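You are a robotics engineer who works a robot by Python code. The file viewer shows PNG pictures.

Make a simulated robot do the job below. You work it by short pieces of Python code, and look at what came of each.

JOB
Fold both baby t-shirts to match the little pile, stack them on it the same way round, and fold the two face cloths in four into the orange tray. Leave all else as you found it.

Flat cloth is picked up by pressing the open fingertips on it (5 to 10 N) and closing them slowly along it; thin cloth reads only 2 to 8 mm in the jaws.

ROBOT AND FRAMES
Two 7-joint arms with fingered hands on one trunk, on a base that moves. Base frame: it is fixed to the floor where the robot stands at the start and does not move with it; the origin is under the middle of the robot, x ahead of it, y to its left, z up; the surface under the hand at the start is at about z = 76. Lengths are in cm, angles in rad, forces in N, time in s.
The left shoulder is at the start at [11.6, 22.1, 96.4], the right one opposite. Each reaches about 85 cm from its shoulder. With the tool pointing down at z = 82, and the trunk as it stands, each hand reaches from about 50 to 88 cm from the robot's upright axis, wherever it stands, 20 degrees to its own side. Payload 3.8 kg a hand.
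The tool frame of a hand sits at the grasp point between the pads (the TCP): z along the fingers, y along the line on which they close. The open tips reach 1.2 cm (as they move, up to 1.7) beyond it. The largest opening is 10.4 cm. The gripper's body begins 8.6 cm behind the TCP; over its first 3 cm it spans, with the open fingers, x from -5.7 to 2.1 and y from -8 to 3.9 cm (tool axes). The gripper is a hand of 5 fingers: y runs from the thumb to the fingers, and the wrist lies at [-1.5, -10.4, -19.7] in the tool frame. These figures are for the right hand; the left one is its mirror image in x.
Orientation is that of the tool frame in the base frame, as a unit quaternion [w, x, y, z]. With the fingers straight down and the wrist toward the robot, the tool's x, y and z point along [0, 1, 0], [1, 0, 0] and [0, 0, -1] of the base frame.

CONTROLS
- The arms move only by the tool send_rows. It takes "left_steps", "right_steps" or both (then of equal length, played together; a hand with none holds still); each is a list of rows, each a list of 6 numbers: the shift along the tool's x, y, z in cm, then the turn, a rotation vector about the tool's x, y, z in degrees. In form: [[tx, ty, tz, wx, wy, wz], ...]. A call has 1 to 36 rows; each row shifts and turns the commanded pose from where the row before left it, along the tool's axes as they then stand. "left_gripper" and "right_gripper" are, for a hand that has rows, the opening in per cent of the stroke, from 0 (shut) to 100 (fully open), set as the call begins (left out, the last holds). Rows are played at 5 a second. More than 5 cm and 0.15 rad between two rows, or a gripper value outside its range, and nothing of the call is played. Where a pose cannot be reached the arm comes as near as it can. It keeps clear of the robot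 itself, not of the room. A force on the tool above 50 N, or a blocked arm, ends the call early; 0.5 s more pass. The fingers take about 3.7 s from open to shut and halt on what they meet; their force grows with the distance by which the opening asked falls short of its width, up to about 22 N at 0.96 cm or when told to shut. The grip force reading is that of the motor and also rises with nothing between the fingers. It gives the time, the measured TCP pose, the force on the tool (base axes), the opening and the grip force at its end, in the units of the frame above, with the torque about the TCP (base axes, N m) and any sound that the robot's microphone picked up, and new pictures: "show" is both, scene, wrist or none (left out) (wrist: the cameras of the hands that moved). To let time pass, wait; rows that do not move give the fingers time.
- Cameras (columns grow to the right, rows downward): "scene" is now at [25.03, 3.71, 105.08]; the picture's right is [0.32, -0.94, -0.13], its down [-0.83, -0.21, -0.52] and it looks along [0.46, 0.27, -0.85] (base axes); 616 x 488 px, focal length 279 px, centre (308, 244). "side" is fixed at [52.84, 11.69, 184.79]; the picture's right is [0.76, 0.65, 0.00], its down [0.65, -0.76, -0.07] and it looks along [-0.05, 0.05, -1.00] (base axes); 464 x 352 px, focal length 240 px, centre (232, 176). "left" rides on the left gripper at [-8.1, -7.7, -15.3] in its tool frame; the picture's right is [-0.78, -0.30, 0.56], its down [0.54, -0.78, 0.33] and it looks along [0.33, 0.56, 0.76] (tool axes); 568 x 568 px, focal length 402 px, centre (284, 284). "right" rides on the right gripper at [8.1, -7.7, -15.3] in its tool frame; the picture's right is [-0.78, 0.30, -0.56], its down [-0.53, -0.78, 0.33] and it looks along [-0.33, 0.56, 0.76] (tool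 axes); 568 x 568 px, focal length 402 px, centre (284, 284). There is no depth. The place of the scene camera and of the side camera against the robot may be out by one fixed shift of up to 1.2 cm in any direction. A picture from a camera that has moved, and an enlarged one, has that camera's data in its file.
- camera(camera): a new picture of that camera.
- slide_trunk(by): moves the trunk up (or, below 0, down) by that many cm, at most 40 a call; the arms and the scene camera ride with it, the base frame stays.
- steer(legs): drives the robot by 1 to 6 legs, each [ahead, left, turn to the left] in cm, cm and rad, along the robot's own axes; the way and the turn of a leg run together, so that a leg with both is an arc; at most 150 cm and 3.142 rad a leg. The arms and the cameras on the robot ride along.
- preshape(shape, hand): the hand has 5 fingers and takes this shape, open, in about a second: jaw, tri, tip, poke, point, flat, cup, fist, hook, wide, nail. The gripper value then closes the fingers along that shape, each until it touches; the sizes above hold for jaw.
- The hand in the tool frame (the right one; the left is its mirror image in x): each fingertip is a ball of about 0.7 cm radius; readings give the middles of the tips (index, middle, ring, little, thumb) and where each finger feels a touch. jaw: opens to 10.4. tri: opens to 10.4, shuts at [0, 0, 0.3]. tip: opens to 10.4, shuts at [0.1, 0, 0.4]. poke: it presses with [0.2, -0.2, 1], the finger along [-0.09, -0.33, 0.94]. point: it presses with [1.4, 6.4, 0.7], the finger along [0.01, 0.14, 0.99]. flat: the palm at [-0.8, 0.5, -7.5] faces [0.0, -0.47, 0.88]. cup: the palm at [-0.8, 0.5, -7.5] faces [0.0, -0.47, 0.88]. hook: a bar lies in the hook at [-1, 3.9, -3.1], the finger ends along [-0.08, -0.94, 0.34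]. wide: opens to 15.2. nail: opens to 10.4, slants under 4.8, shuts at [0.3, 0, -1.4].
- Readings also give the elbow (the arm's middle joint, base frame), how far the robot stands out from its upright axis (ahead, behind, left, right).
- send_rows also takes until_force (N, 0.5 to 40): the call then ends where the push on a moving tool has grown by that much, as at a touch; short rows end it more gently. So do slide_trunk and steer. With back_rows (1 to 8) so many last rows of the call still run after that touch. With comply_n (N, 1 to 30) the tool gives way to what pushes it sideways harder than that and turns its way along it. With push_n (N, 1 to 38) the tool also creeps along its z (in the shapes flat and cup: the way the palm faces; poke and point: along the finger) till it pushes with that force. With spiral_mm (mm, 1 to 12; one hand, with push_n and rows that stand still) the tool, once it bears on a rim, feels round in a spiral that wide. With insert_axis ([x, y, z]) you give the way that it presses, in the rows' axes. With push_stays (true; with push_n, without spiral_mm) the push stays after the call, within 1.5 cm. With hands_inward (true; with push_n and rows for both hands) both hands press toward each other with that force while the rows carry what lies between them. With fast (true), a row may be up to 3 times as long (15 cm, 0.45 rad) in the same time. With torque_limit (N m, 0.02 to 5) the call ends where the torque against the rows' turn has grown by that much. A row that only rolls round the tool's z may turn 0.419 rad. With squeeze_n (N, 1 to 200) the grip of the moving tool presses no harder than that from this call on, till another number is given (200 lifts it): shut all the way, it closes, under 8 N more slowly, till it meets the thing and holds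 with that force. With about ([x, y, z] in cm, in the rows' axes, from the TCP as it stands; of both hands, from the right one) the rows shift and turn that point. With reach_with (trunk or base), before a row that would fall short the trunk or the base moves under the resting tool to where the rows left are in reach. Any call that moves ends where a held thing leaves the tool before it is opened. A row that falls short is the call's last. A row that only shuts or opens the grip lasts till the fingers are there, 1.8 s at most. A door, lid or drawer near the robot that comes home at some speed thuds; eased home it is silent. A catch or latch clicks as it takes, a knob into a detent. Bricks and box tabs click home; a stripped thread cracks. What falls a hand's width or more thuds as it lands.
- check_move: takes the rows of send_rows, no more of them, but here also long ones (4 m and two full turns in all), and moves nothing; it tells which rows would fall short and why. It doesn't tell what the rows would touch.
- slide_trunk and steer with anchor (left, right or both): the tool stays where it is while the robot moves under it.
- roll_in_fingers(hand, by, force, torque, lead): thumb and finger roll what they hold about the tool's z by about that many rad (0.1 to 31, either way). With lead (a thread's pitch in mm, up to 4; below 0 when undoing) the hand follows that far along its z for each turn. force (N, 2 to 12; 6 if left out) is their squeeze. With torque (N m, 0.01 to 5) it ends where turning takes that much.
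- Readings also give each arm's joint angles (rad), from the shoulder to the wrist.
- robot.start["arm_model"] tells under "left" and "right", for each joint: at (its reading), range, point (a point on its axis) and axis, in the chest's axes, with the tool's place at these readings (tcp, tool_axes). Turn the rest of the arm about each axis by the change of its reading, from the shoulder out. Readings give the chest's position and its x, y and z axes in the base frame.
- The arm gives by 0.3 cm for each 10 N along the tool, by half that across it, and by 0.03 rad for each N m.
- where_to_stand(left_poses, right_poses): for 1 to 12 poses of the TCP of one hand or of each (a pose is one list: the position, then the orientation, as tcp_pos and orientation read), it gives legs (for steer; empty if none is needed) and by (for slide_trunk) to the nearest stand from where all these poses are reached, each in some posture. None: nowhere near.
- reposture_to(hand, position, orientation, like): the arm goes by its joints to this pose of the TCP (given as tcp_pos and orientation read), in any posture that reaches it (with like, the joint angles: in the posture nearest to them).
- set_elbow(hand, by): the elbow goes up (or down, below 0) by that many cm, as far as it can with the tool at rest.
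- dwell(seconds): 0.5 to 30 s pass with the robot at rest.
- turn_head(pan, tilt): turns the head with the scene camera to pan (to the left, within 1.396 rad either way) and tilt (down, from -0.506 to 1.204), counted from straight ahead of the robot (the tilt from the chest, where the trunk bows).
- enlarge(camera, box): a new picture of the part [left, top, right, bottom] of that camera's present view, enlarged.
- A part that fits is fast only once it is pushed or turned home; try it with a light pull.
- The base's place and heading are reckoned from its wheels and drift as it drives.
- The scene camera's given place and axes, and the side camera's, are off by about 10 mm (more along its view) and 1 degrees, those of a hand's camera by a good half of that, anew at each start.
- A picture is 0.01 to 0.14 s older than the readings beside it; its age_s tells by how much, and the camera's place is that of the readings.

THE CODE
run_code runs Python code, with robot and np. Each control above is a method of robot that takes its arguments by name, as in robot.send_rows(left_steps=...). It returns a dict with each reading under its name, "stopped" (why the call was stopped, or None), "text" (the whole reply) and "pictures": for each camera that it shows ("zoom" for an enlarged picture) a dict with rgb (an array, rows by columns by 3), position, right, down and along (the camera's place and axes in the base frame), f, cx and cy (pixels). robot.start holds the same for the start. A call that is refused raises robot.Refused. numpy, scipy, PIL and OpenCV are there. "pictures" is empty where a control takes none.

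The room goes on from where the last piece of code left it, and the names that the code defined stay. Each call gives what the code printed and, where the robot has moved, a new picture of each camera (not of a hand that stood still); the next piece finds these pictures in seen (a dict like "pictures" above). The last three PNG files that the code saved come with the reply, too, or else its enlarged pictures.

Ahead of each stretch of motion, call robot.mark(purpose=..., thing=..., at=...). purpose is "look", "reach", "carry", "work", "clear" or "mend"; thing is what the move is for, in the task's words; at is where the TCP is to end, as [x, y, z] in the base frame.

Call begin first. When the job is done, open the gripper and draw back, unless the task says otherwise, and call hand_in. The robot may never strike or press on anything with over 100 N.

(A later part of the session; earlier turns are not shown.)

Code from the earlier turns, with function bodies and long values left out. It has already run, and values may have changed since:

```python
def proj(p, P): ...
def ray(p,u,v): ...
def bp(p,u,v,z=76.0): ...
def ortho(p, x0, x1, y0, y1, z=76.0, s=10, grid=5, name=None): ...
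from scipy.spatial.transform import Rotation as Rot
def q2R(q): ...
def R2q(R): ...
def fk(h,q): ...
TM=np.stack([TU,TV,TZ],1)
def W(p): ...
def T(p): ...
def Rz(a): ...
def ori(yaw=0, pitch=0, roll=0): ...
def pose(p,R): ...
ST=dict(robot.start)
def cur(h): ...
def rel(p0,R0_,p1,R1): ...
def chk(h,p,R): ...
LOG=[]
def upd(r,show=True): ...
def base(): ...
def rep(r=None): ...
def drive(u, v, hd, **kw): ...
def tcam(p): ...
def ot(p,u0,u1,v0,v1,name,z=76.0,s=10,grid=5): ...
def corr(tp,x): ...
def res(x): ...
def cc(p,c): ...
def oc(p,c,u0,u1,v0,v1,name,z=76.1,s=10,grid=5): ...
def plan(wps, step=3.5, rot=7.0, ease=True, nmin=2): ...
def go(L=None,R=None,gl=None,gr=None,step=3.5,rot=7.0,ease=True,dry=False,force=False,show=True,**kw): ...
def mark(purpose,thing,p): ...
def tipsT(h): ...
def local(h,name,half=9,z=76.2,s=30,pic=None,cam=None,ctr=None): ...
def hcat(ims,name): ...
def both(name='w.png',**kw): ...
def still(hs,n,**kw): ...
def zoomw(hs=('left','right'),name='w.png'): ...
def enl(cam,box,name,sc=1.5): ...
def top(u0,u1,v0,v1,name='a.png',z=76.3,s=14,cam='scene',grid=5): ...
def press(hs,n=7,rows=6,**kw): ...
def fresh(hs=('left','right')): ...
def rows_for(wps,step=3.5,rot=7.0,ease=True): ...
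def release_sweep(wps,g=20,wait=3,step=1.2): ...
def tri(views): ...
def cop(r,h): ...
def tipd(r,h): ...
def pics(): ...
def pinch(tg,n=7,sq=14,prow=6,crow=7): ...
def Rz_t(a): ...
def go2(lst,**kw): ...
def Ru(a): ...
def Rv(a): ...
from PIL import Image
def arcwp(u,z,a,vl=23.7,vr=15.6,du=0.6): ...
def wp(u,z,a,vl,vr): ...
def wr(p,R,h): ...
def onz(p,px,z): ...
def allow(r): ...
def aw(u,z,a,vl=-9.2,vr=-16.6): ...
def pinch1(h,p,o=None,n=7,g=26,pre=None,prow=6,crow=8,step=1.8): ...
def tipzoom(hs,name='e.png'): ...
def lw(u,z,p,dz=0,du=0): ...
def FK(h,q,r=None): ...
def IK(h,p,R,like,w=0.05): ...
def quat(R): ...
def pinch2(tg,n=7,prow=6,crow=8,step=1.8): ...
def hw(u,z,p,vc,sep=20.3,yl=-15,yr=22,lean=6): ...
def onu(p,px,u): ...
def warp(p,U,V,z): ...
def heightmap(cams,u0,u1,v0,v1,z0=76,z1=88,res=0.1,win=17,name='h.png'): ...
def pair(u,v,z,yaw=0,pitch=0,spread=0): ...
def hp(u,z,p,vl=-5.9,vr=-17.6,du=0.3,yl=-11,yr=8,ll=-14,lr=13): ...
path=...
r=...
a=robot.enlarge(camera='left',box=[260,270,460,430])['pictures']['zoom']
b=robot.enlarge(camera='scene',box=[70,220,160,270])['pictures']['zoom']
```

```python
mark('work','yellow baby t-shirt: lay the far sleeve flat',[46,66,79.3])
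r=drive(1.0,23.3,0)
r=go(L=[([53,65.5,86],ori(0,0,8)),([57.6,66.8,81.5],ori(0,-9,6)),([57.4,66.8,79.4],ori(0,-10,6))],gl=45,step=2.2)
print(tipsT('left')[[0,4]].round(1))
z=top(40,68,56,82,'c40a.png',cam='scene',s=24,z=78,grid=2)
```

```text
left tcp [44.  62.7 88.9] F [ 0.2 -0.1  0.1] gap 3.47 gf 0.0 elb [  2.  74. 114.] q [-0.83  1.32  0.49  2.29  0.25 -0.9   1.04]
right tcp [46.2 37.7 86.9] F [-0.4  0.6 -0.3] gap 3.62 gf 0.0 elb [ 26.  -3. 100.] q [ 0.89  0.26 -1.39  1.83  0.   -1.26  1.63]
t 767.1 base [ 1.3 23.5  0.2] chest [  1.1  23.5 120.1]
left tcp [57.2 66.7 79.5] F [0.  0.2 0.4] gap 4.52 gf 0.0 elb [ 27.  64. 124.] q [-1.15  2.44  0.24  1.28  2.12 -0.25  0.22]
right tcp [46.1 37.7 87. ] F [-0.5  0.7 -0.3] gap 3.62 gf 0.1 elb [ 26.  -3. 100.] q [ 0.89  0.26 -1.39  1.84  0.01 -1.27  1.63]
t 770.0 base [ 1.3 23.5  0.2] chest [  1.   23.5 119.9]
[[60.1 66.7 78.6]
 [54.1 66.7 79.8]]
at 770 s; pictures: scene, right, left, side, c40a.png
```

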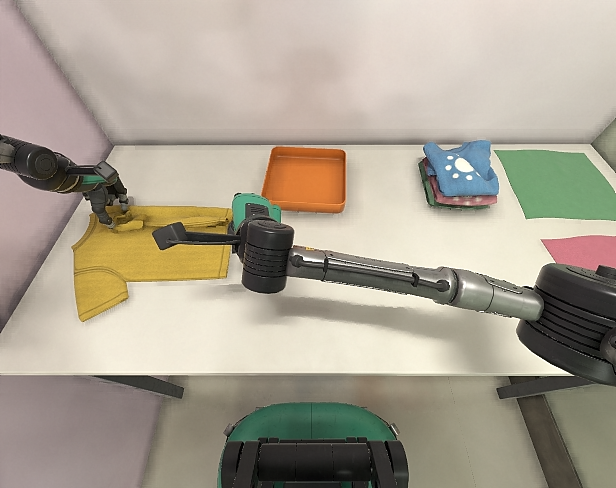

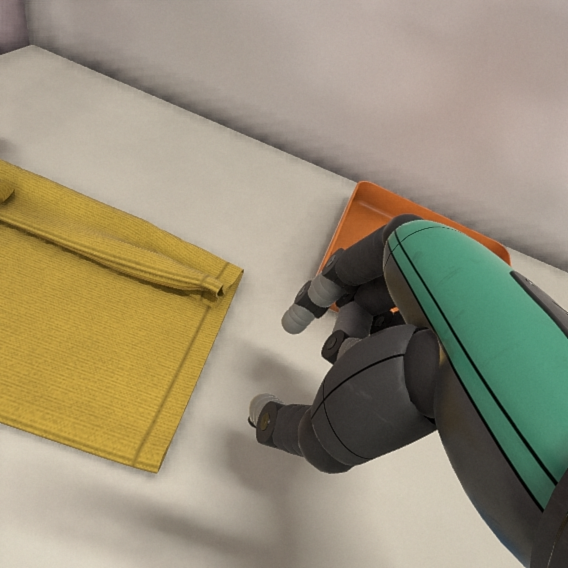

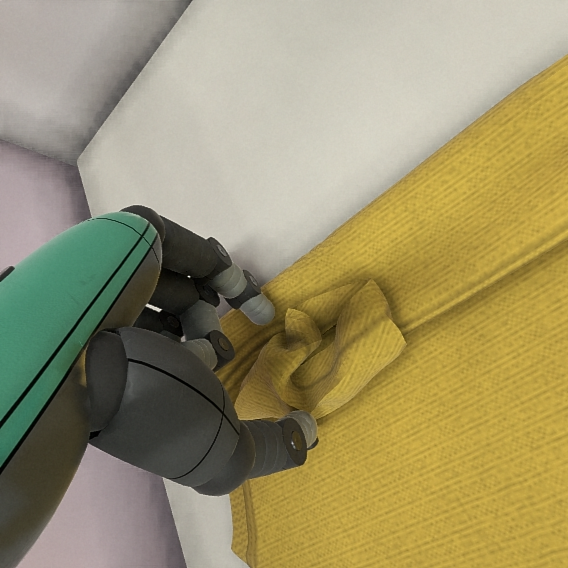

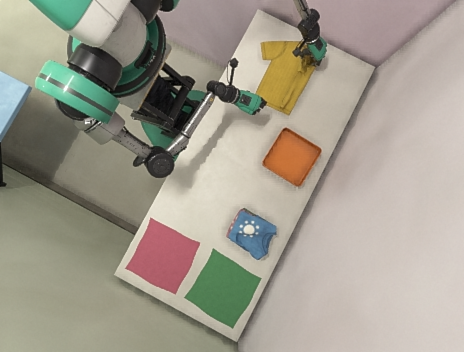

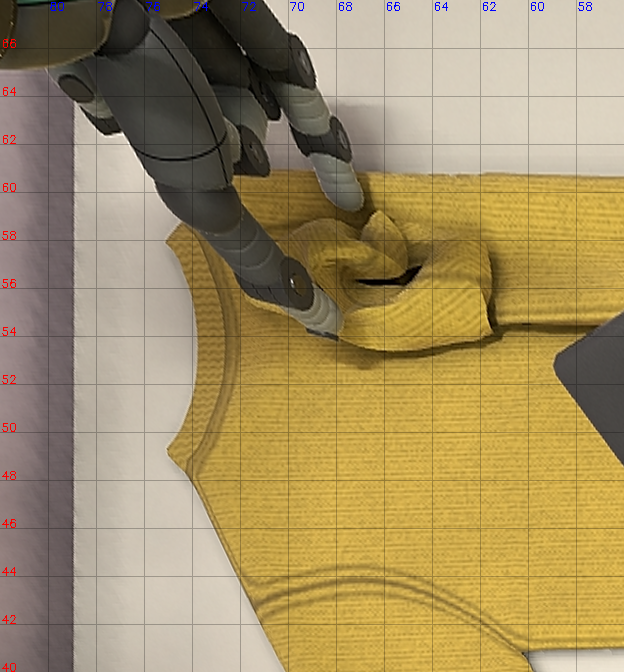

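```python
r=go(L=[([56,66.6,79.0],None),([51,66.6,79.1],None),([46,66.8,79.3],None)],step=1.0)
print(tipsT('left')[[0,4]].round(1))
z=top(36,68,56,82,'c41a.png',cam='scene',s=24,z=77,grid=2)
z=top(36,68,56,82,'c41b.png',cam='side',s=24,z=77,grid=2)
```

```text
left tcp [46.  66.8 79.3] F [ 0.1 -0.4  0.2] gap 4.54 gf 0.1 elb [ 26.  63. 131.] q [-0.89  2.54 -0.2   1.75  2.64  0.14 -0.17]
right tcp [46.1 37.7 87. ] F [-0.6  0.6 -0.6] gap 3.62 gf 0.1 elb [ 26.  -3. 100.] q [ 0.89  0.26 -1.39  1.83  0.01 -1.26  1.63]
t 774.1 base [ 1.3 23.5  0.2] chest [  1.   23.5 120.1]
[[49.  66.8 78.4]
 [42.9 66.8 79.6]]
at 774 s; pictures: scene, left, side, c41a.png, c41b.png
```

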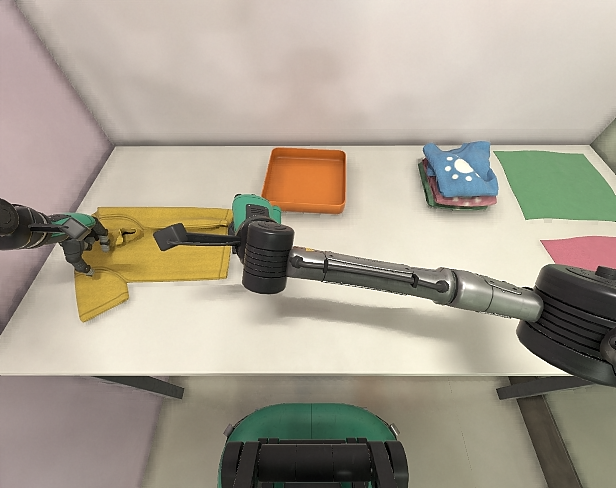

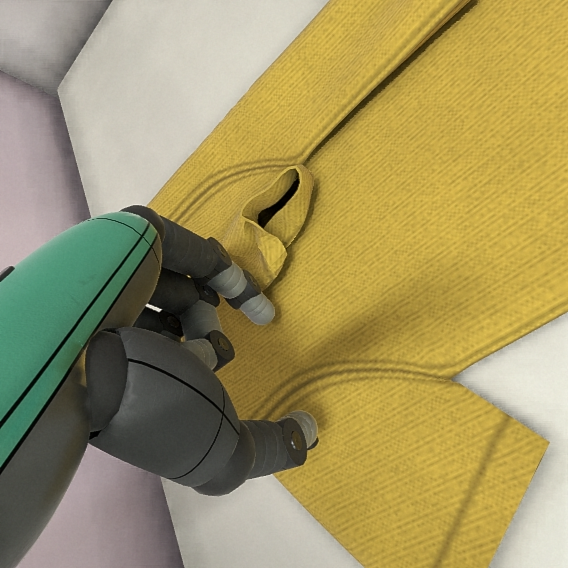

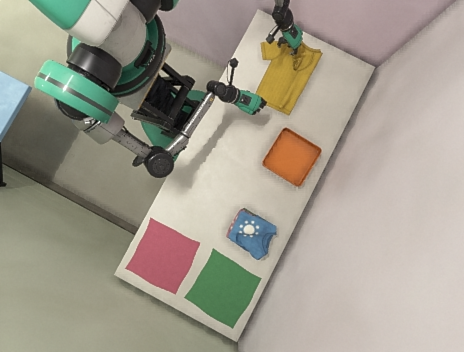

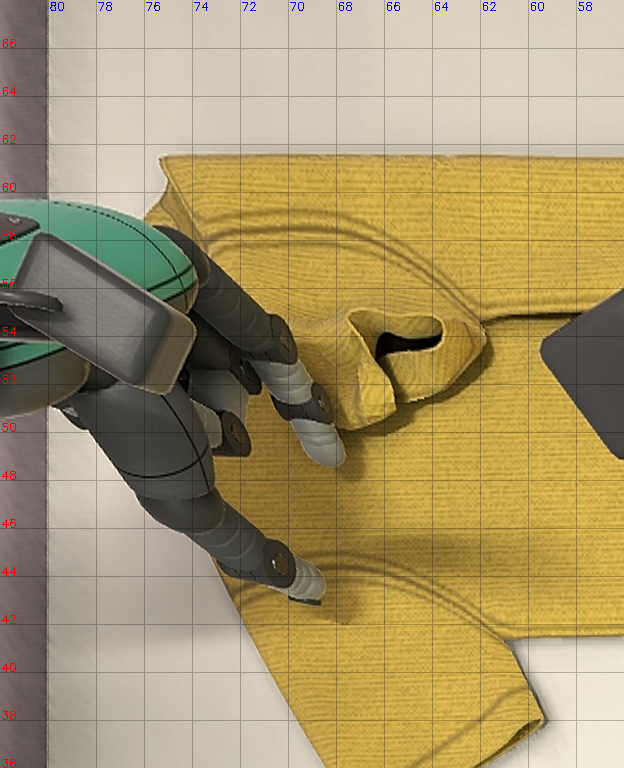

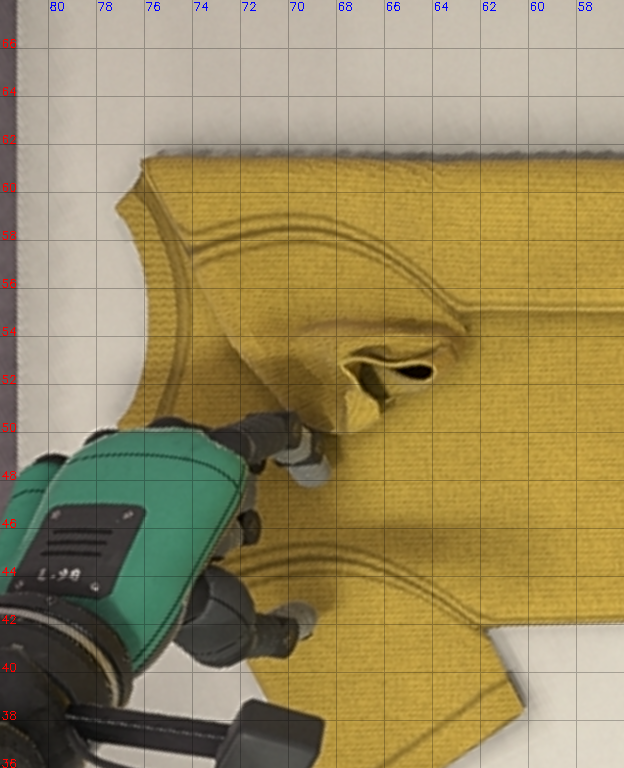

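```python
r=go(L=[([47.5,66,82.5],None),([52.5,65.2,82.3],None),([53.3,65.2,79.6],None),([51,65.2,79.1],None),([48,65.2,78.9],None),([45,65.3,79.0],None)],step=1.3)
print(tipsT('left')[[0,4]].round(1))
z=top(36,68,56,82,'c42a.png',cam='scene',s=24,z=77,grid=2)
z=top(28,66,38,82,'c42b.png',cam='side',s=20,z=76.5,grid=2)
```

```text
CHECK 17 left hand would fall short: row 5 (row 5: joint 2, 5 at its end (1 is at the shoulder); short by 0.8 cm and 0.017 rad; another posture of the arm reaches the last pose; with reach_with the robot looks for a place from which the rows are in reach)
left fingertips at the last pose, as now bent (base frame): [[32.5, 74.2, 78.1], [30.0, 73.9, 83.7], [29.5, 75.4, 84.7], [29.4, 76.4, 85.6], [26.6, 72.9, 79.2]]
[[49.  66.8 78.4]
 [42.9 66.8 79.6]]
at 774 s; pictures: scene, side, c42a.png, c42b.png
```

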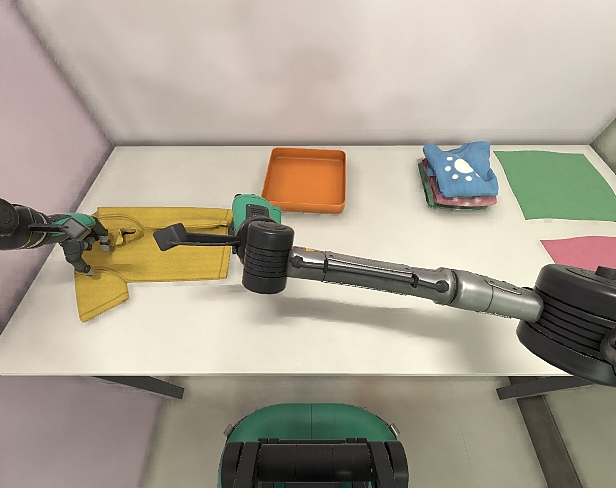

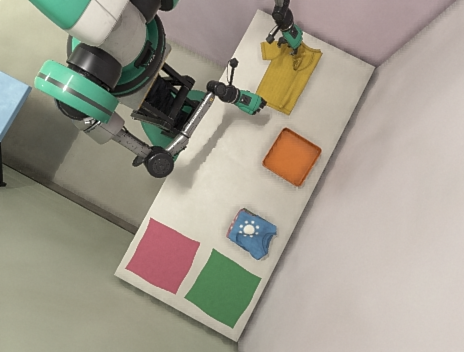

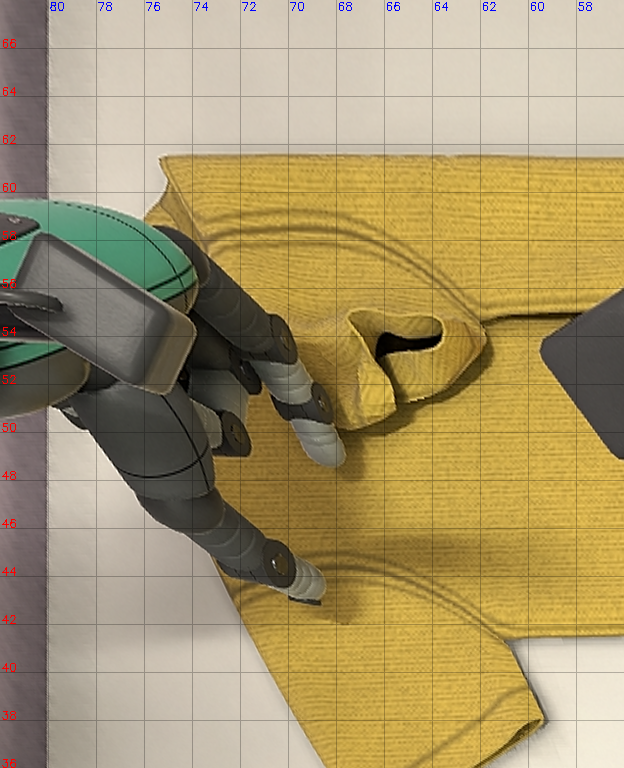

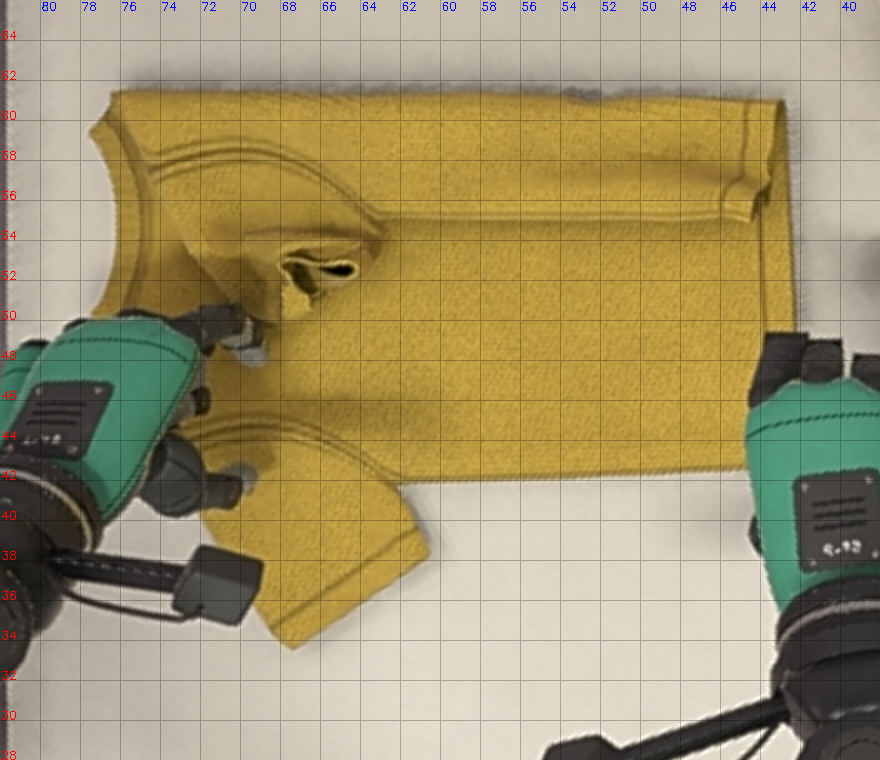

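```python
qk=[k for k in LOG[-1] if 'joint' in k]; print(qk)
q0=np.array(ST[[k for k in qk if k.startswith('left')][0]]); print(q0)
def selfmotion(h,q,p,R,sgn,n=80,ds=0.08):
    am=robot.start['arm_model'][h]; lo,hi=np.array(am['range']).T
    def e(q):
        t,Rt,_=FK(h,q); return np.r_[t-np.array(p),20*Rot.from_matrix(Rt@R.T).as_rotvec()]
    out=[];d0=None
    for i in range(n):
        for _ in range(4):
            J=np.array([(e(q+1e-4*np.eye(7)[j])-e(q))/1e-4 for j in range(7)]).T
            q=q-np.linalg.pinv(J)@e(q)
        out.append((q.copy(),FK(h,q)[2][3],bool(((q>=lo)&(q<=hi)).all())))
        d=np.linalg.svd(J)[2][-1]
        if d0 is None:
            dz=FK(h,q+0.01*d)[2][3][2]-FK(h,q)[2][3][2]; d=d*np.sign(dz)*sgn
        elif d@d0<0: d=-d
        d0=d; q=q+ds*d
    return out
for p,R in ((cur('left')),([47,63,83],ori(0,0,0)),([48,62,84],ori(10,0,-10))):
    print(np.round(p,1))
    for q,el,ok in selfmotion('left',q0,p,R,-1,n=90)[::6]: print(q.round(2),el.round(0),ok)
```

```text
['left_joint angles', 'right_joint angles', "left joints allow a turn about the tool's z of"]
[-0.888  2.545 -0.197  1.747  2.635  0.14  -0.173]
[46.  66.8 79.3]
[-0.89  2.54 -0.19  1.74  2.63  0.14 -0.17] [ 26.  63. 131.] True
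[-0.88  2.49 -0.16  1.74  2.95  0.12 -0.53] [ 25.  64. 130.] False
[-0.87  2.44 -0.13  1.74  3.26  0.12 -0.89] [ 25.  65. 130.] False
[-0.86  2.39 -0.1   1.74  3.57  0.13 -1.25] [ 24.  66. 130.] False
[-0.86  2.32 -0.05  1.74  3.87  0.17 -1.61] [ 23.  67. 129.] False
[-0.85  2.19  0.04  1.74  4.12  0.26 -1.98] [ 20.  69. 127.] False
[-0.92  1.98  0.26  1.74  4.22  0.42 -2.28] [ 17.  72. 124.] False
[-1.13  1.83  0.59  1.74  4.21  0.56 -2.43] [ 14.  73. 121.] False
[-1.43  1.76  0.94  1.74  4.19  0.63 -2.51] [ 13.  74. 118.] False
[-1.74  1.73  1.3   1.74  4.18  0.68 -2.55] [ 12.  74. 117.] False
[-2.06  1.73  1.65  1.74  4.16  0.72 -2.59] [ 11.  74. 116.] False
[-2.38  1.74  2.01  1.74  4.14  0.76 -2.63] [ 10.  74. 115.] False
[-2.69  1.78  2.36  1.74  4.12  0.81 -2.68] [ 10.  74. 113.] False
[-2.96  1.88  2.72  1.74  4.07  0.9  -2.76] [  8.  73. 110.] False
[-3.11  2.1   3.02  1.74  3.96  1.06 -2.92] [  7.  71. 104.] False
[47 63 83]
[-0.74  2.47 -0.21  1.91  2.61  0.3  -0.18] [ 23.  64. 133.] True
[-0.71  2.35 -0.16  1.91  2.88  0.26 -0.56] [ 21.  67. 132.] False
[-0.69  2.24 -0.11  1.91  3.16  0.25 -0.93] [ 19.  69. 131.] False
[-0.67  2.14 -0.06  1.91  3.44  0.26 -1.3 ] [ 18.  70. 129.] False
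[-0.67  2.01  0.01  1.91  3.71  0.31 -1.67] [ 15.  72. 127.] False
[-0.71  1.84  0.16  1.91  3.91  0.41 -2.02] [ 13.  74. 123.] False
[-0.93  1.7   0.46  1.91  3.98  0.5  -2.22] [ 10.  74. 120.] False
[-1.25  1.66  0.81  1.91  4.    0.54 -2.29] [ 10.  75. 119.] False
[-1.57  1.64  1.16  1.91  4.01  0.56 -2.32] [  9.  75. 118.] False
[-1.91  1.63  1.5   1.91  4.01  0.58 -2.35] [  9.  75. 118.] False
[-2.24  1.64  1.85  1.91  4.01  0.59 -2.37] [  9.  75. 117.] False
[-2.57  1.65  2.19  1.91  4.02  0.61 -2.4 ] [  8.  75. 116.] False
[-2.9   1.68  2.54  1.91  4.02  0.64 -2.44] [  8.  74. 115.] False
[-3.18  1.77  2.89  1.91  4.02  0.71 -2.54] [  7.  74. 113.] False
[-3.28  2.03  3.14  1.91  3.97  0.89 -2.75] [  5.  72. 106.] False
[48 62 84]
[-0.7   2.36 -0.17  1.9   2.68  0.24 -0.11] [ 21.  67. 132.] True
[-0.67  2.26 -0.12  1.9   2.96  0.22 -0.47] [ 20.  68. 131.] False
[-0.66  2.17 -0.08  1.9   3.26  0.21 -0.84] [ 18.  70. 130.] False
[-0.65  2.08 -0.04  1.9   3.55  0.23 -1.21] [ 16.  71. 128.] False
[-0.65  1.96  0.04  1.9   3.81  0.29 -1.58] [ 14.  73. 126.] False
[-0.72  1.79  0.22  1.9   3.99  0.4  -1.91] [ 12.  74. 122.] False
[-0.99  1.68  0.55  1.9   4.05  0.48 -2.06] [ 10.  74. 120.] False
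[-1.31  1.65  0.89  1.9   4.06  0.51 -2.11] [  9.  75. 119.] False
[-1.64  1.63  1.24  1.9   4.07  0.53 -2.14] [  9.  75. 118.] False
[-1.97  1.63  1.58  1.9   4.07  0.55 -2.16] [  9.  75. 118.] False
[-2.3   1.63  1.93  1.9   4.07  0.56 -2.19] [  9.  75. 117.] False
[-2.64  1.65  2.28  1.9   4.07  0.58 -2.21] [  8.  75. 116.] False
[-2.96  1.68  2.63  1.9   4.08  0.62 -2.26] [  8.  74. 115.] False
[-3.22  1.81  2.96  1.9   4.07  0.71 -2.38] [  6.  74. 112.] False
[-3.27  2.09  3.19  1.9   4.01  0.91 -2.6 ] [  5.  71. 105.] False
at 774 s; pictures: none, as the robot has not moved
```

```python
def jpath(h,qa,qb,n=10):
    for s in np.linspace(0,1,n+1):
        q=qa+(qb-qa)*s; t,Rt,pts=FK(h,q); cam=t+(TM.T@Rt)@np.array([-8.1 if h=='left' else 8.1,-7.7,-15.3])
        print(round(s,1),'tcp',t.round(0),'elb',pts[3].round(0),'wr',pts[5].round(0),'cam',cam.round(0))
qa,e=IK('left',[46,64,87],ori(0,-6,6),q0); print(qa.round(2),e)
for p,R in (([50,58,88],ori(0,0,0)),([48,50,88],ori(-10,0,0)),([52,64,87],ori(0,-6,6))):
    qb,e=IK('left',p,R,[1.0,1.0,-1.1,1.8,1.0,-1.0,0.4]); print(p,qb.round(2),round(e,2)); jpath('left',qa,qb)
```

```text
[-0.59  2.57 -0.28  1.96  2.86  0.15 -0.41] 0.5871521029419738
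[50, 58, 88] [ 0.89  1.4  -1.1   1.97  0.9  -0.83  0.77] 0.0
0.0 tcp [46. 64. 87.] elb [ 22.  62. 137.] wr [ 37.  64. 108.] cam [ 40.  55. 102.]
0.1 tcp [45. 66. 89.] elb [ 18.  65. 137.] wr [ 36.  67. 110.] cam [ 39.  58. 105.]
0.2 tcp [43. 68. 90.] elb [ 14.  68. 137.] wr [ 35.  70. 111.] cam [ 37.  60. 106.]
0.3 tcp [42. 69. 90.] elb [ 11.  70. 135.] wr [ 33.  72. 111.] cam [ 36.  62. 107.]
0.4 tcp [40. 69. 90.] elb [  8.  72. 133.] wr [ 32.  72. 110.] cam [ 35.  62. 107.]
0.5 tcp [40. 68. 89.] elb [  6.  73. 130.] wr [ 32.  72. 109.] cam [ 35.  62. 106.]
0.6 tcp [40. 67. 87.] elb [  5.  74. 127.] wr [ 32.  71. 108.] cam [ 35.  61. 105.]
0.7 tcp [41. 65. 86.] elb [  5.  75. 123.] wr [ 34.  69. 107.] cam [ 36.  59. 104.]
0.8 tcp [43. 63. 86.] elb [  6.  75. 120.] wr [ 35.  67. 107.] cam [ 38.  57. 103.]
0.9 tcp [46. 61. 86.] elb [  8.  75. 118.] wr [ 37.  63. 107.] cam [ 40.  53. 103.]
1.0 tcp [50. 58. 88.] elb [ 11.  74. 116.] wr [ 40.  60. 108.] cam [ 42.  50. 103.]
[48, 50, 88] [ 0.87  1.32 -1.09  2.1   0.83 -0.9   0.76] 0.0
0.0 tcp [46. 64. 87.] elb [ 22.  62. 137.] wr [ 37.  64. 108.] cam [ 40.  55. 102.]
0.1 tcp [44. 66. 89.] elb [ 18.  65. 137.] wr [ 36.  67. 109.] cam [ 38.  58. 105.]
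0.2 tcp [42. 67. 89.] elb [ 14.  68. 136.] wr [ 34.  69. 110.] cam [ 36.  59. 106.]
0.3 tcp [40. 66. 89.] elb [ 11.  70. 135.] wr [ 33.  70. 110.] cam [ 35.  60. 106.]
0.4 tcp [39. 65. 88.] elb [  8.  72. 132.] wr [ 32.  70. 109.] cam [ 34.  60. 106.]
0.5 tcp [38. 64. 87.] elb [  7.  73. 129.] wr [ 31.  70. 108.] cam [ 33.  59. 105.]
0.6 tcp [38. 62. 86.] elb [  6.  74. 125.] wr [ 32.  68. 106.] cam [ 33.  57. 104.]
0.7 tcp [39. 59. 85.] elb [  6.  75. 122.] wr [ 33.  65. 106.] cam [ 34.  55. 103.]
0.8 tcp [41. 56. 85.] elb [  7.  75. 119.] wr [ 35.  62. 106.] cam [ 35.  51. 102.]
0.9 tcp [44. 53. 86.] elb [ 10.  74. 116.] wr [ 36.  58. 106.] cam [ 37.  48. 102.]
1.0 tcp [48. 50. 88.] elb [ 13.  73. 114.] wr [ 38.  53. 108.] cam [ 39.  43. 103.]
[52, 64, 87] [ 0.94  1.32 -1.09  1.75  1.02 -0.94  0.5 ] 0.0
0.0 tcp [46. 64. 87.] elb [ 22.  62. 137.] wr [ 37.  64. 108.] cam [ 40.  55. 102.]
0.1 tcp [45. 67. 89.] elb [ 18.  65. 137.] wr [ 36.  68. 110.] cam [ 39.  59. 105.]
0.2 tcp [44. 69. 91.] elb [ 14.  68. 136.] wr [ 35.  71. 111.] cam [ 38.  61. 107.]
0.3 tcp [43. 71. 91.] elb [ 11.  70. 135.] wr [ 34.  73. 112.] cam [ 37.  64. 107.]
0.4 tcp [42. 72. 90.] elb [  8.  72. 132.] wr [ 33.  75. 111.] cam [ 36.  65. 107.]
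0.5 tcp [41. 72. 89.] elb [  6.  73. 129.] wr [ 33.  75. 110.] cam [ 36.  65. 106.]
0.6 tcp [41. 71. 88.] elb [  6.  74. 125.] wr [ 34.  75. 108.] cam [ 36.  65. 105.]
0.7 tcp [43. 70. 86.] elb [  6.  75. 122.] wr [ 35.  73. 107.] cam [ 38.  63. 103.]
0.8 tcp [45. 68. 85.] elb [  7.  75. 119.] wr [ 38.  71. 107.] cam [ 40.  61. 102.]
0.9 tcp [48. 66. 86.] elb [ 10.  74. 116.] wr [ 41.  67. 107.] cam [ 43.  58. 102.]
1.0 tcp [52. 64. 87.] elb [ 13.  73. 114.] wr [ 44.  63. 108.] cam [ 46.  54. 102.]
at 774 s; pictures: none, as the robot has not moved
```

```python
mark('mend','left arm posture',[51,60,88])
r=go(L=[([46,66,82.5],ori(0,-8,2)),([46,63,86.5],ori(4,-5,-6))],step=2)
if r:
    p,R=[51,60,88],ori(0,-3,0)
    qb,e=IK('left',p,R,[1.0,1.0,-1.1,1.8,1.0,-1.0,0.4]); print(qb.round(2),e)
    jpath('left',np.array(r['left_joint angles']),qb,5)
    r=upd(robot.reposture_to(hand='left',position=[float(x) for x in W(p)],orientation=[float(x) for x in quat(R)],like=[float(x) for x in qb]))
    print(r['text'][:600])
```

```text
left tcp [46.  63.  86.5] F [-0.1  0.1  0.3] gap 4.54 gf 0.1 elb [ 20.  66. 135.] q [-0.56  2.4  -0.26  1.94  2.6   0.09 -0.12]
right tcp [46.1 37.7 87. ] F [-0.6  0.5 -0.6] gap 3.62 gf 0.0 elb [ 26.  -3. 100.] q [ 0.89  0.26 -1.39  1.83  0.01 -1.26  1.63]
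t 775.7 base [ 1.3 23.5  0.3] chest [  1.   23.4 120.1]
[ 0.92  1.37 -1.09  1.87  1.02 -0.87  0.63] 0.00010659873829200534
0.0 tcp [46. 63. 87.] elb [ 20.  66. 135.] wr [ 37.  66. 107.] cam [ 40.  56. 103.]
0.2 tcp [44. 67. 89.] elb [ 13.  70. 134.] wr [ 35.  71. 109.] cam [ 38.  61. 106.]
0.4 tcp [42. 68. 89.] elb [  8.  73. 130.] wr [ 33.  73. 109.] cam [ 37.  63. 106.]
0.6 tcp [42. 67. 87.] elb [  6.  75. 124.] wr [ 34.  72. 107.] cam [ 37.  62. 105.]
0.8 tcp [45. 64. 86.] elb [  7.  75. 119.] wr [ 37.  68. 107.] cam [ 40.  58. 103.]
1.0 tcp [51. 60. 88.] elb [ 12.  74. 115.] wr [ 42.  62. 108.] cam [ 44.  52. 104.]
left tcp [51. 60. 88.] F [-0.3 -0.4  0.2] gap 4.54 gf 0.1 elb [ 12.  74. 115.] q [ 0.94  1.37 -1.11  1.87  1.03 -0.87  0.64]
right tcp [46.1 37.7 87. ] F [-0.7  0.5 -0.5] gap 3.62 gf 0.1 elb [ 26.  -3. 100.] q [ 0.89  0.26 -1.39  1.83  0.01 -1.26  1.63]
t 778.9 base [ 1.3 23.5  0.2] chest [  1.   23.5 120.2]
t: 778.9
left_tcp_pos: [36.7, 69.68, 88.03]
left_orientation: [-0.018, 0.624, 0.781, -0.022]
left_ft_force: [-0.2, -0.5, 0.2]
left_moment: [0.06, -0.02, 0.02]
left_finger_gap: 4.54
left_grasp_force: 0.1
left_shape: tip
left_fingertips: [[-0.08, 3.03, 0.39], [0.7, -0.39, -4.75], [2.53, -0.61, -5.44], [3.65, -0.82, -6.15], [-0.04, -3.16, 0.27]]
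left_joint angles: [0.942, 1.368, -1.108, 1.866, 1.026, -0.874, 0.635]
left_elbow: [-4.4, 74.5, 115.19]
right_tcp_pos: [36.74, 46.86, 86.97]
right_orientation: [-0.083, 0.595, 0.774, 0.199]
right_ft_force: [-0.8, 0.3, -0.5]
right_moment: [0.0, -0.13, -0.0
at 779 s; pictures: scene, left, side
```

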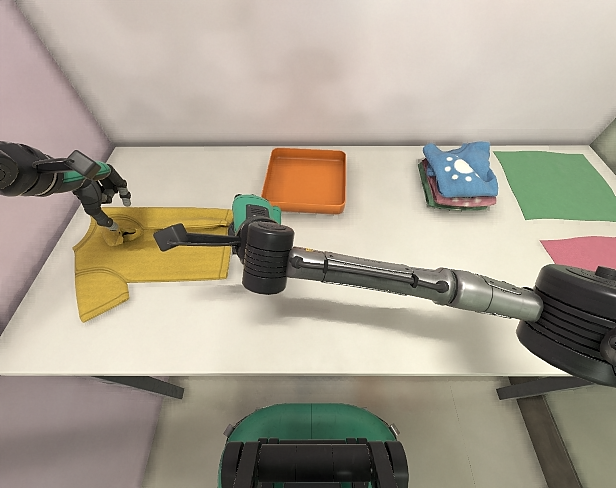

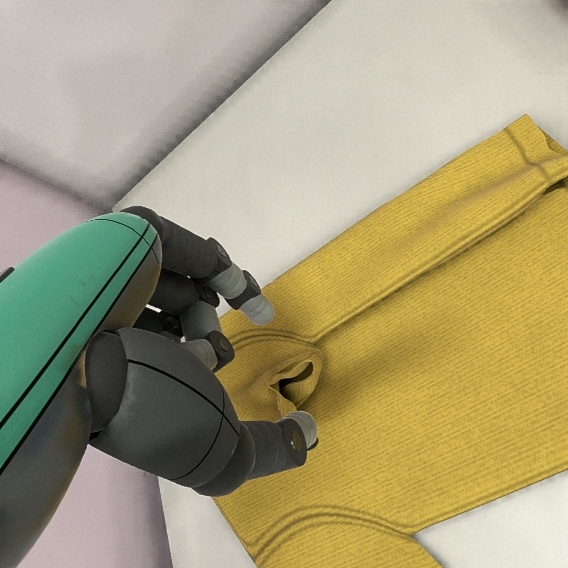

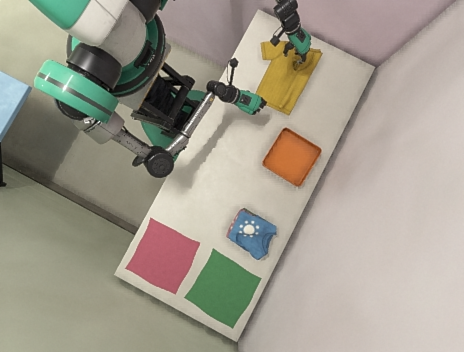

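```python
mark('work','yellow baby t-shirt: lay the far cuff flat',[45,65.3,79])
r=go(L=[([53,64.2,83.5],ori(0,-7,4)),([53.3,65.2,79.7],ori(0,-9,6)),([51,65.2,79.1],None),([48,65.2,78.8],None),([45.5,65.3,78.9],None)],step=1.4)
print(tipsT('left')[[0,4]].round(1))
z=top(36,68,56,82,'c43a.png',cam='scene',s=24,z=77,grid=2)
z=top(28,66,38,82,'c43b.png',cam='side',s=20,z=76.5,grid=2)
```

```text
left tcp [45.6 65.3 78.8] F [ 0.2 -0.2  0. ] gap 4.54 gf 0.1 elb [ 10.  74. 115.] q [ 0.76  1.41 -1.17  1.8   0.91 -0.74  0.62]
right tcp [46.1 37.7 87. ] F [-0.6  0.5 -0.4] gap 3.62 gf 0.1 elb [ 26.  -3. 100.] q [ 0.89  0.26 -1.39  1.83  0.01 -1.26  1.63]
t 782.4 base [ 1.3 23.5  0.2] chest [  1.   23.5 120.2]
[[48.5 65.2 78. ]
 [42.4 65.3 79. ]]
at 782 s; pictures: scene, left, side, c43a.png, c43b.png
```

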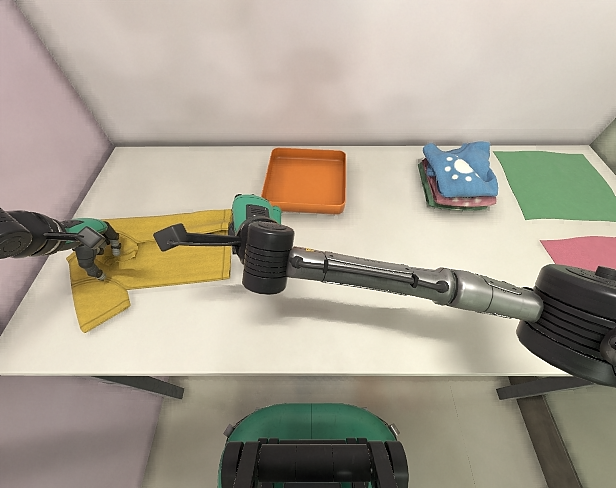

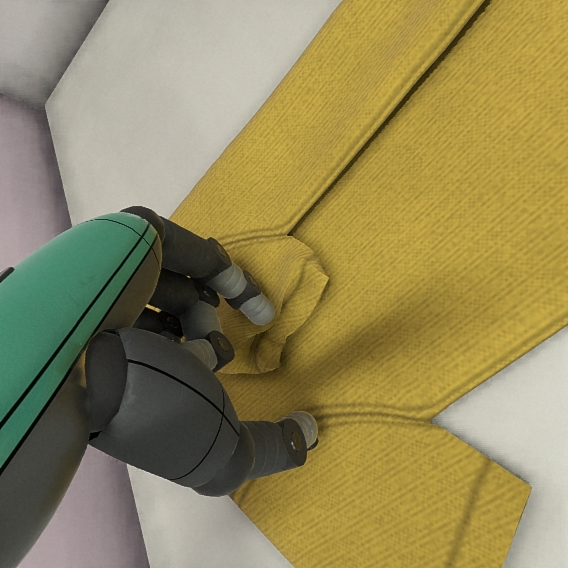

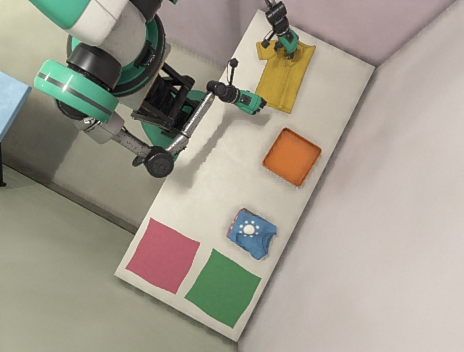

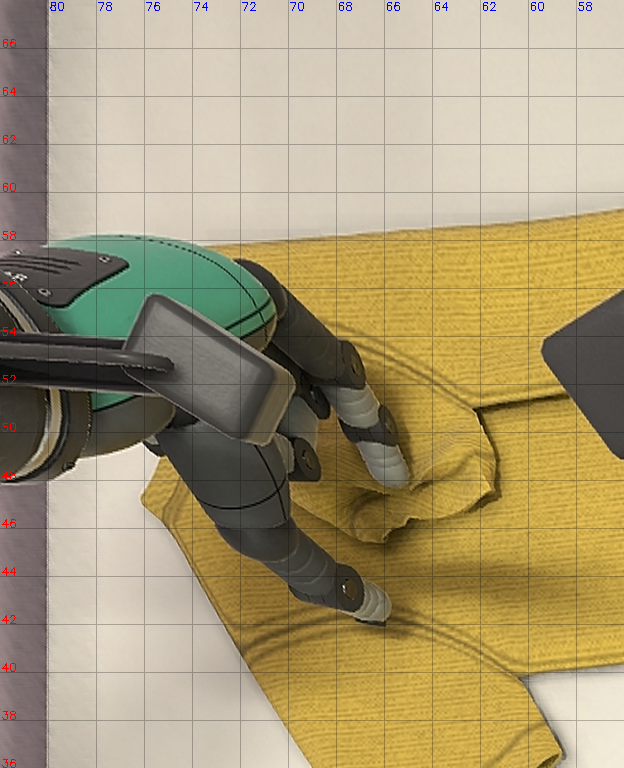

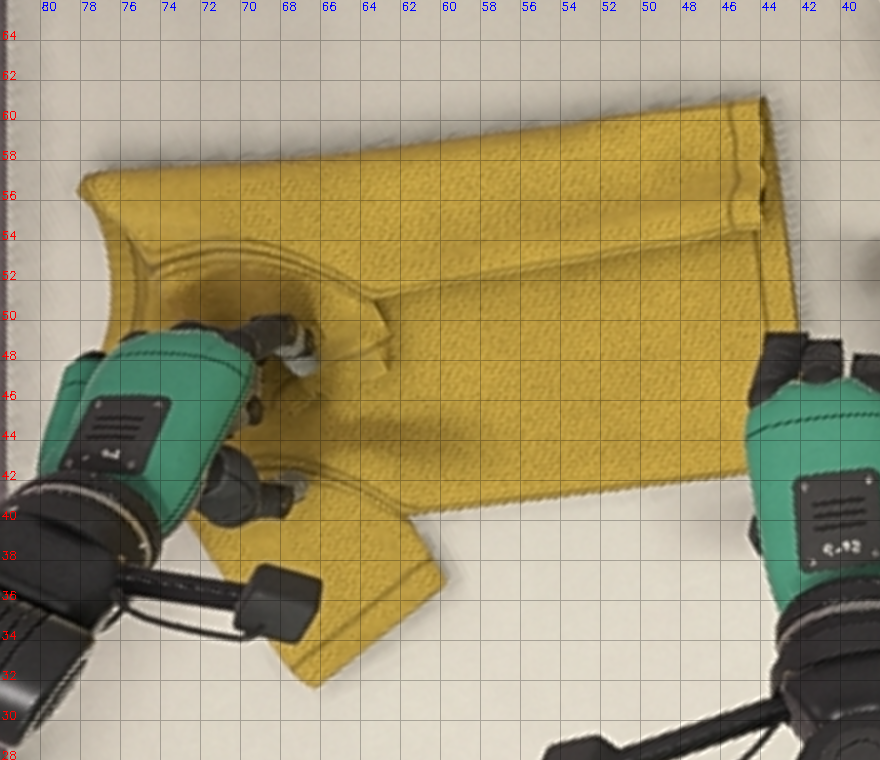

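```python
mark('mend','yellow baby t-shirt: far fold 2 cm farther out',[47.3,67.5,77.8])
path=[(([46.4,65.8,81.2],ori(0,-5,5)),([50,42,84],ori(0,7,20))),
      (([47.2,67.4,80.6],ori(0,3,4)),([53.3,46.3,80.5],ori(-4,4,15))),
      (([47.3,67.5,78.7],ori(0,4,4)),([53.6,46.8,78.5],ori(-5,4,15)))]
r=go2(path,step=1.8,gl=45,gr=30)
print(allow(r))
r=press(['left','right'],3.5,7)
for h in ('left','right'): print(h,cur(h)[0].round(1),r[h+'_ft_force'],cop(r,h))
print(allow(r))
fresh()
a=local('left','c44a.png',half=9,z=76.6,s=26); b=local('right','c44b.png',half=9,z=76.6,s=26); hcat([a,b],'c44.png')
```

```text
left tcp [47.3 67.5 78.7] F [-0.2  0.   0.4] gap 4.54 gf 0.0 elb [  9.  74. 116.] q [ 0.68  1.47 -1.18  1.78  0.64 -0.44  0.88]
right tcp [53.6 46.8 78.5] F [-0.6  0.5 -0.3] gap 3.15 gf 0.1 elb [ 27.  12. 104.] q [ 1.05 -0.28 -1.49  0.87  0.24 -1.03  1.63]
t 784.7 base [ 1.3 23.5  0.2] chest [  1.   23.5 120.1]
['left : [0.0, -2.793]', 'right : [0.175, -0.873]']
left [47.3 67.6 77.9] [0.0, -0.2, 0.6] (np.float64(2.9), np.float64(-4.4), np.float64(0.6))
right [53.7 47.  77.7] [-0.3, -0.1, 2.1] (np.float64(-1.6), np.float64(2.3), np.float64(2.1))
['left : [0.0, -2.967]', 'right : [0.0, -0.873]']
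at 787 s; pictures: scene, right, left, side, c44a.png, c44b.png, c44.png
```

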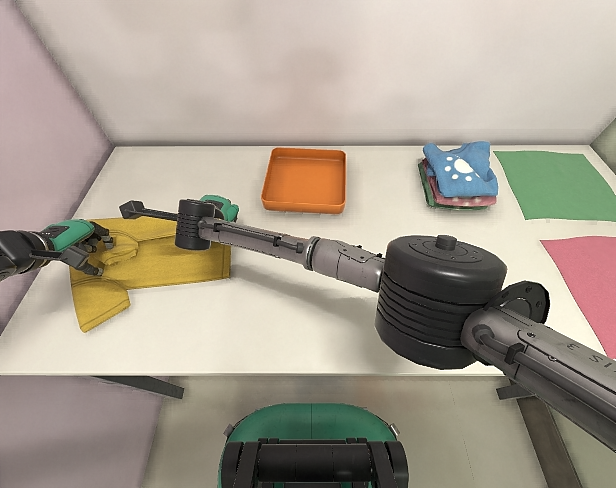

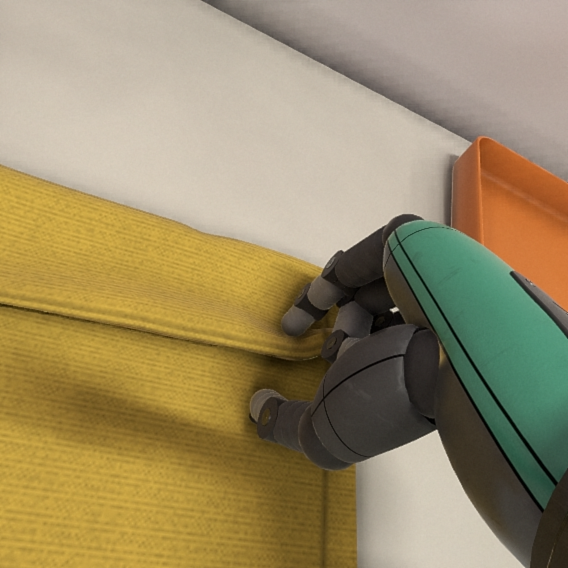

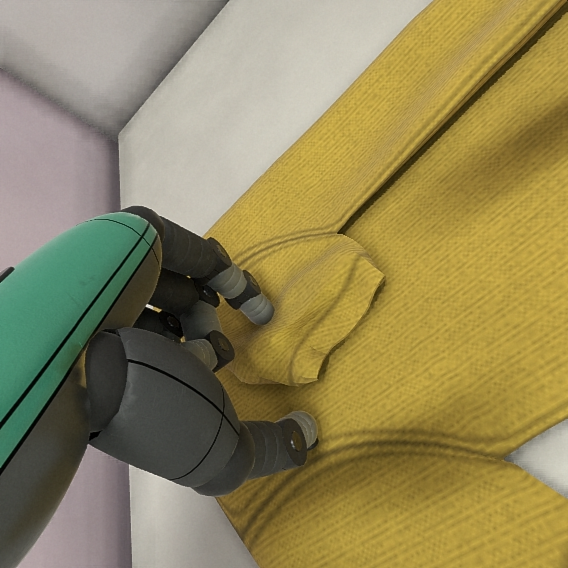

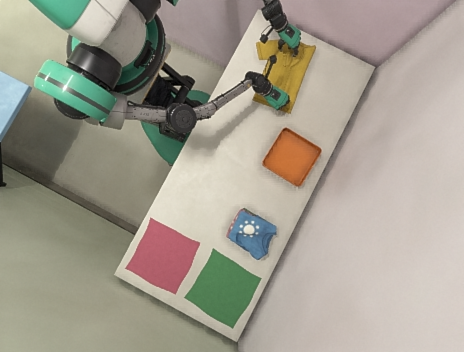

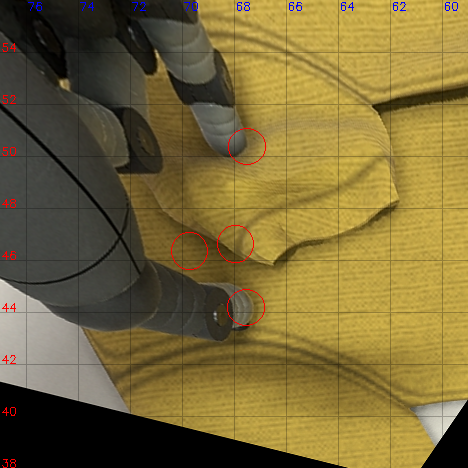

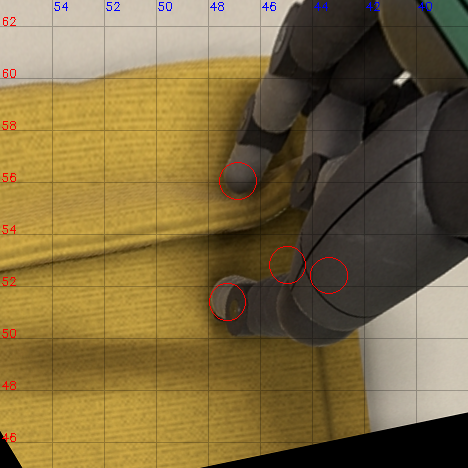

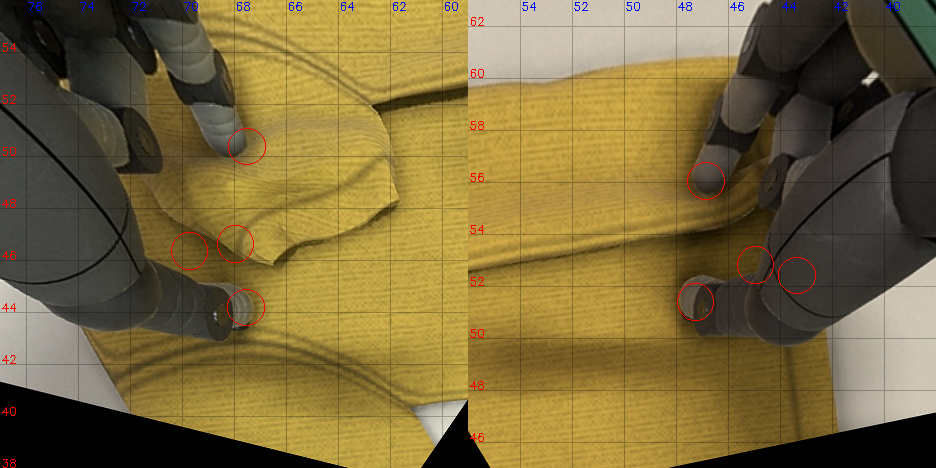

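```python
r=press(['left','right'],5,5)
for h in ('left','right'): print(h,cur(h)[0].round(1),r[h+'_ft_force'],cop(r,h),tipsT(h)[[0,4]].round(2))
print(allow(r)); print([ (k,v) for k,v in r.items() if 'feel' in k or 'touch' in k])
```

```text
left [47.3 67.6 77.7] [0.1, -0.4, 4.8] (np.float64(0.4), np.float64(-3.6), np.float64(4.8)) [[50.36 67.5  77.52]
 [44.17 67.54 77.25]]
right [53.7 47.  77.7] [-0.1, 0.0, 3.8] (np.float64(-1.7), np.float64(0.1), np.float64(3.7)) [[55.97 46.91 77.41]
 [51.47 47.4  77.18]]
['left : [0.0, -2.967]', 'right : [0.0, -0.873]']
[]
at 788 s; pictures: scene, side
```

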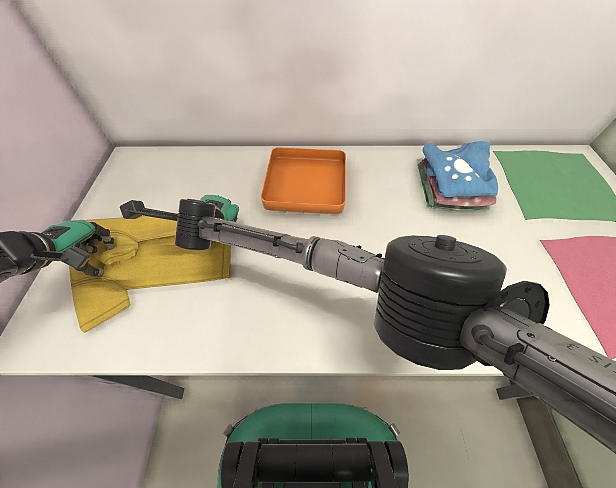

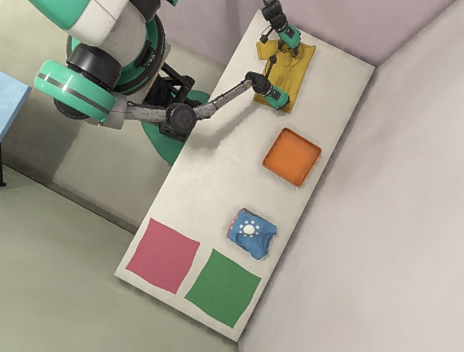

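```python
p,_=cur('left')
r=go(L=[(p+[0,0,-0.12],ori(0,1.8,4))],step=0.3,show=False)
print(r['left_ft_force'],cop(r,'left'))
r=still(['left','right'],8,push_n=4,left_gripper=82,right_gripper=60)
for h in ('left','right'): print(h,cur(h)[0].round(1),r[h+'_ft_force'],cop(r,h),r[h+'_finger_gap'])
fresh()
z=top(26,66,38,82,'c45b.png',cam='side',s=20,z=76.5,grid=2)
z=top(26,66,38,82,'c45a.png',cam='scene',s=20,z=76.5,grid=2)
```

```text
[0.5, 0.1, 5.8] (np.float64(0.4), np.float64(-1.5), np.float64(5.8))
left [47.3 67.5 77.7] [0.3, -1.4, 3.1] (np.float64(1.8), np.float64(-0.4), np.float64(3.2)) 1.42
right [53.7 47.2 77.6] [-0.5, 0.4, 4.6] (np.float64(-0.8), np.float64(1.1), np.float64(4.3)) 2.2
at 793 s; pictures: scene, right, left, side, c45b.png, c45a.png
```

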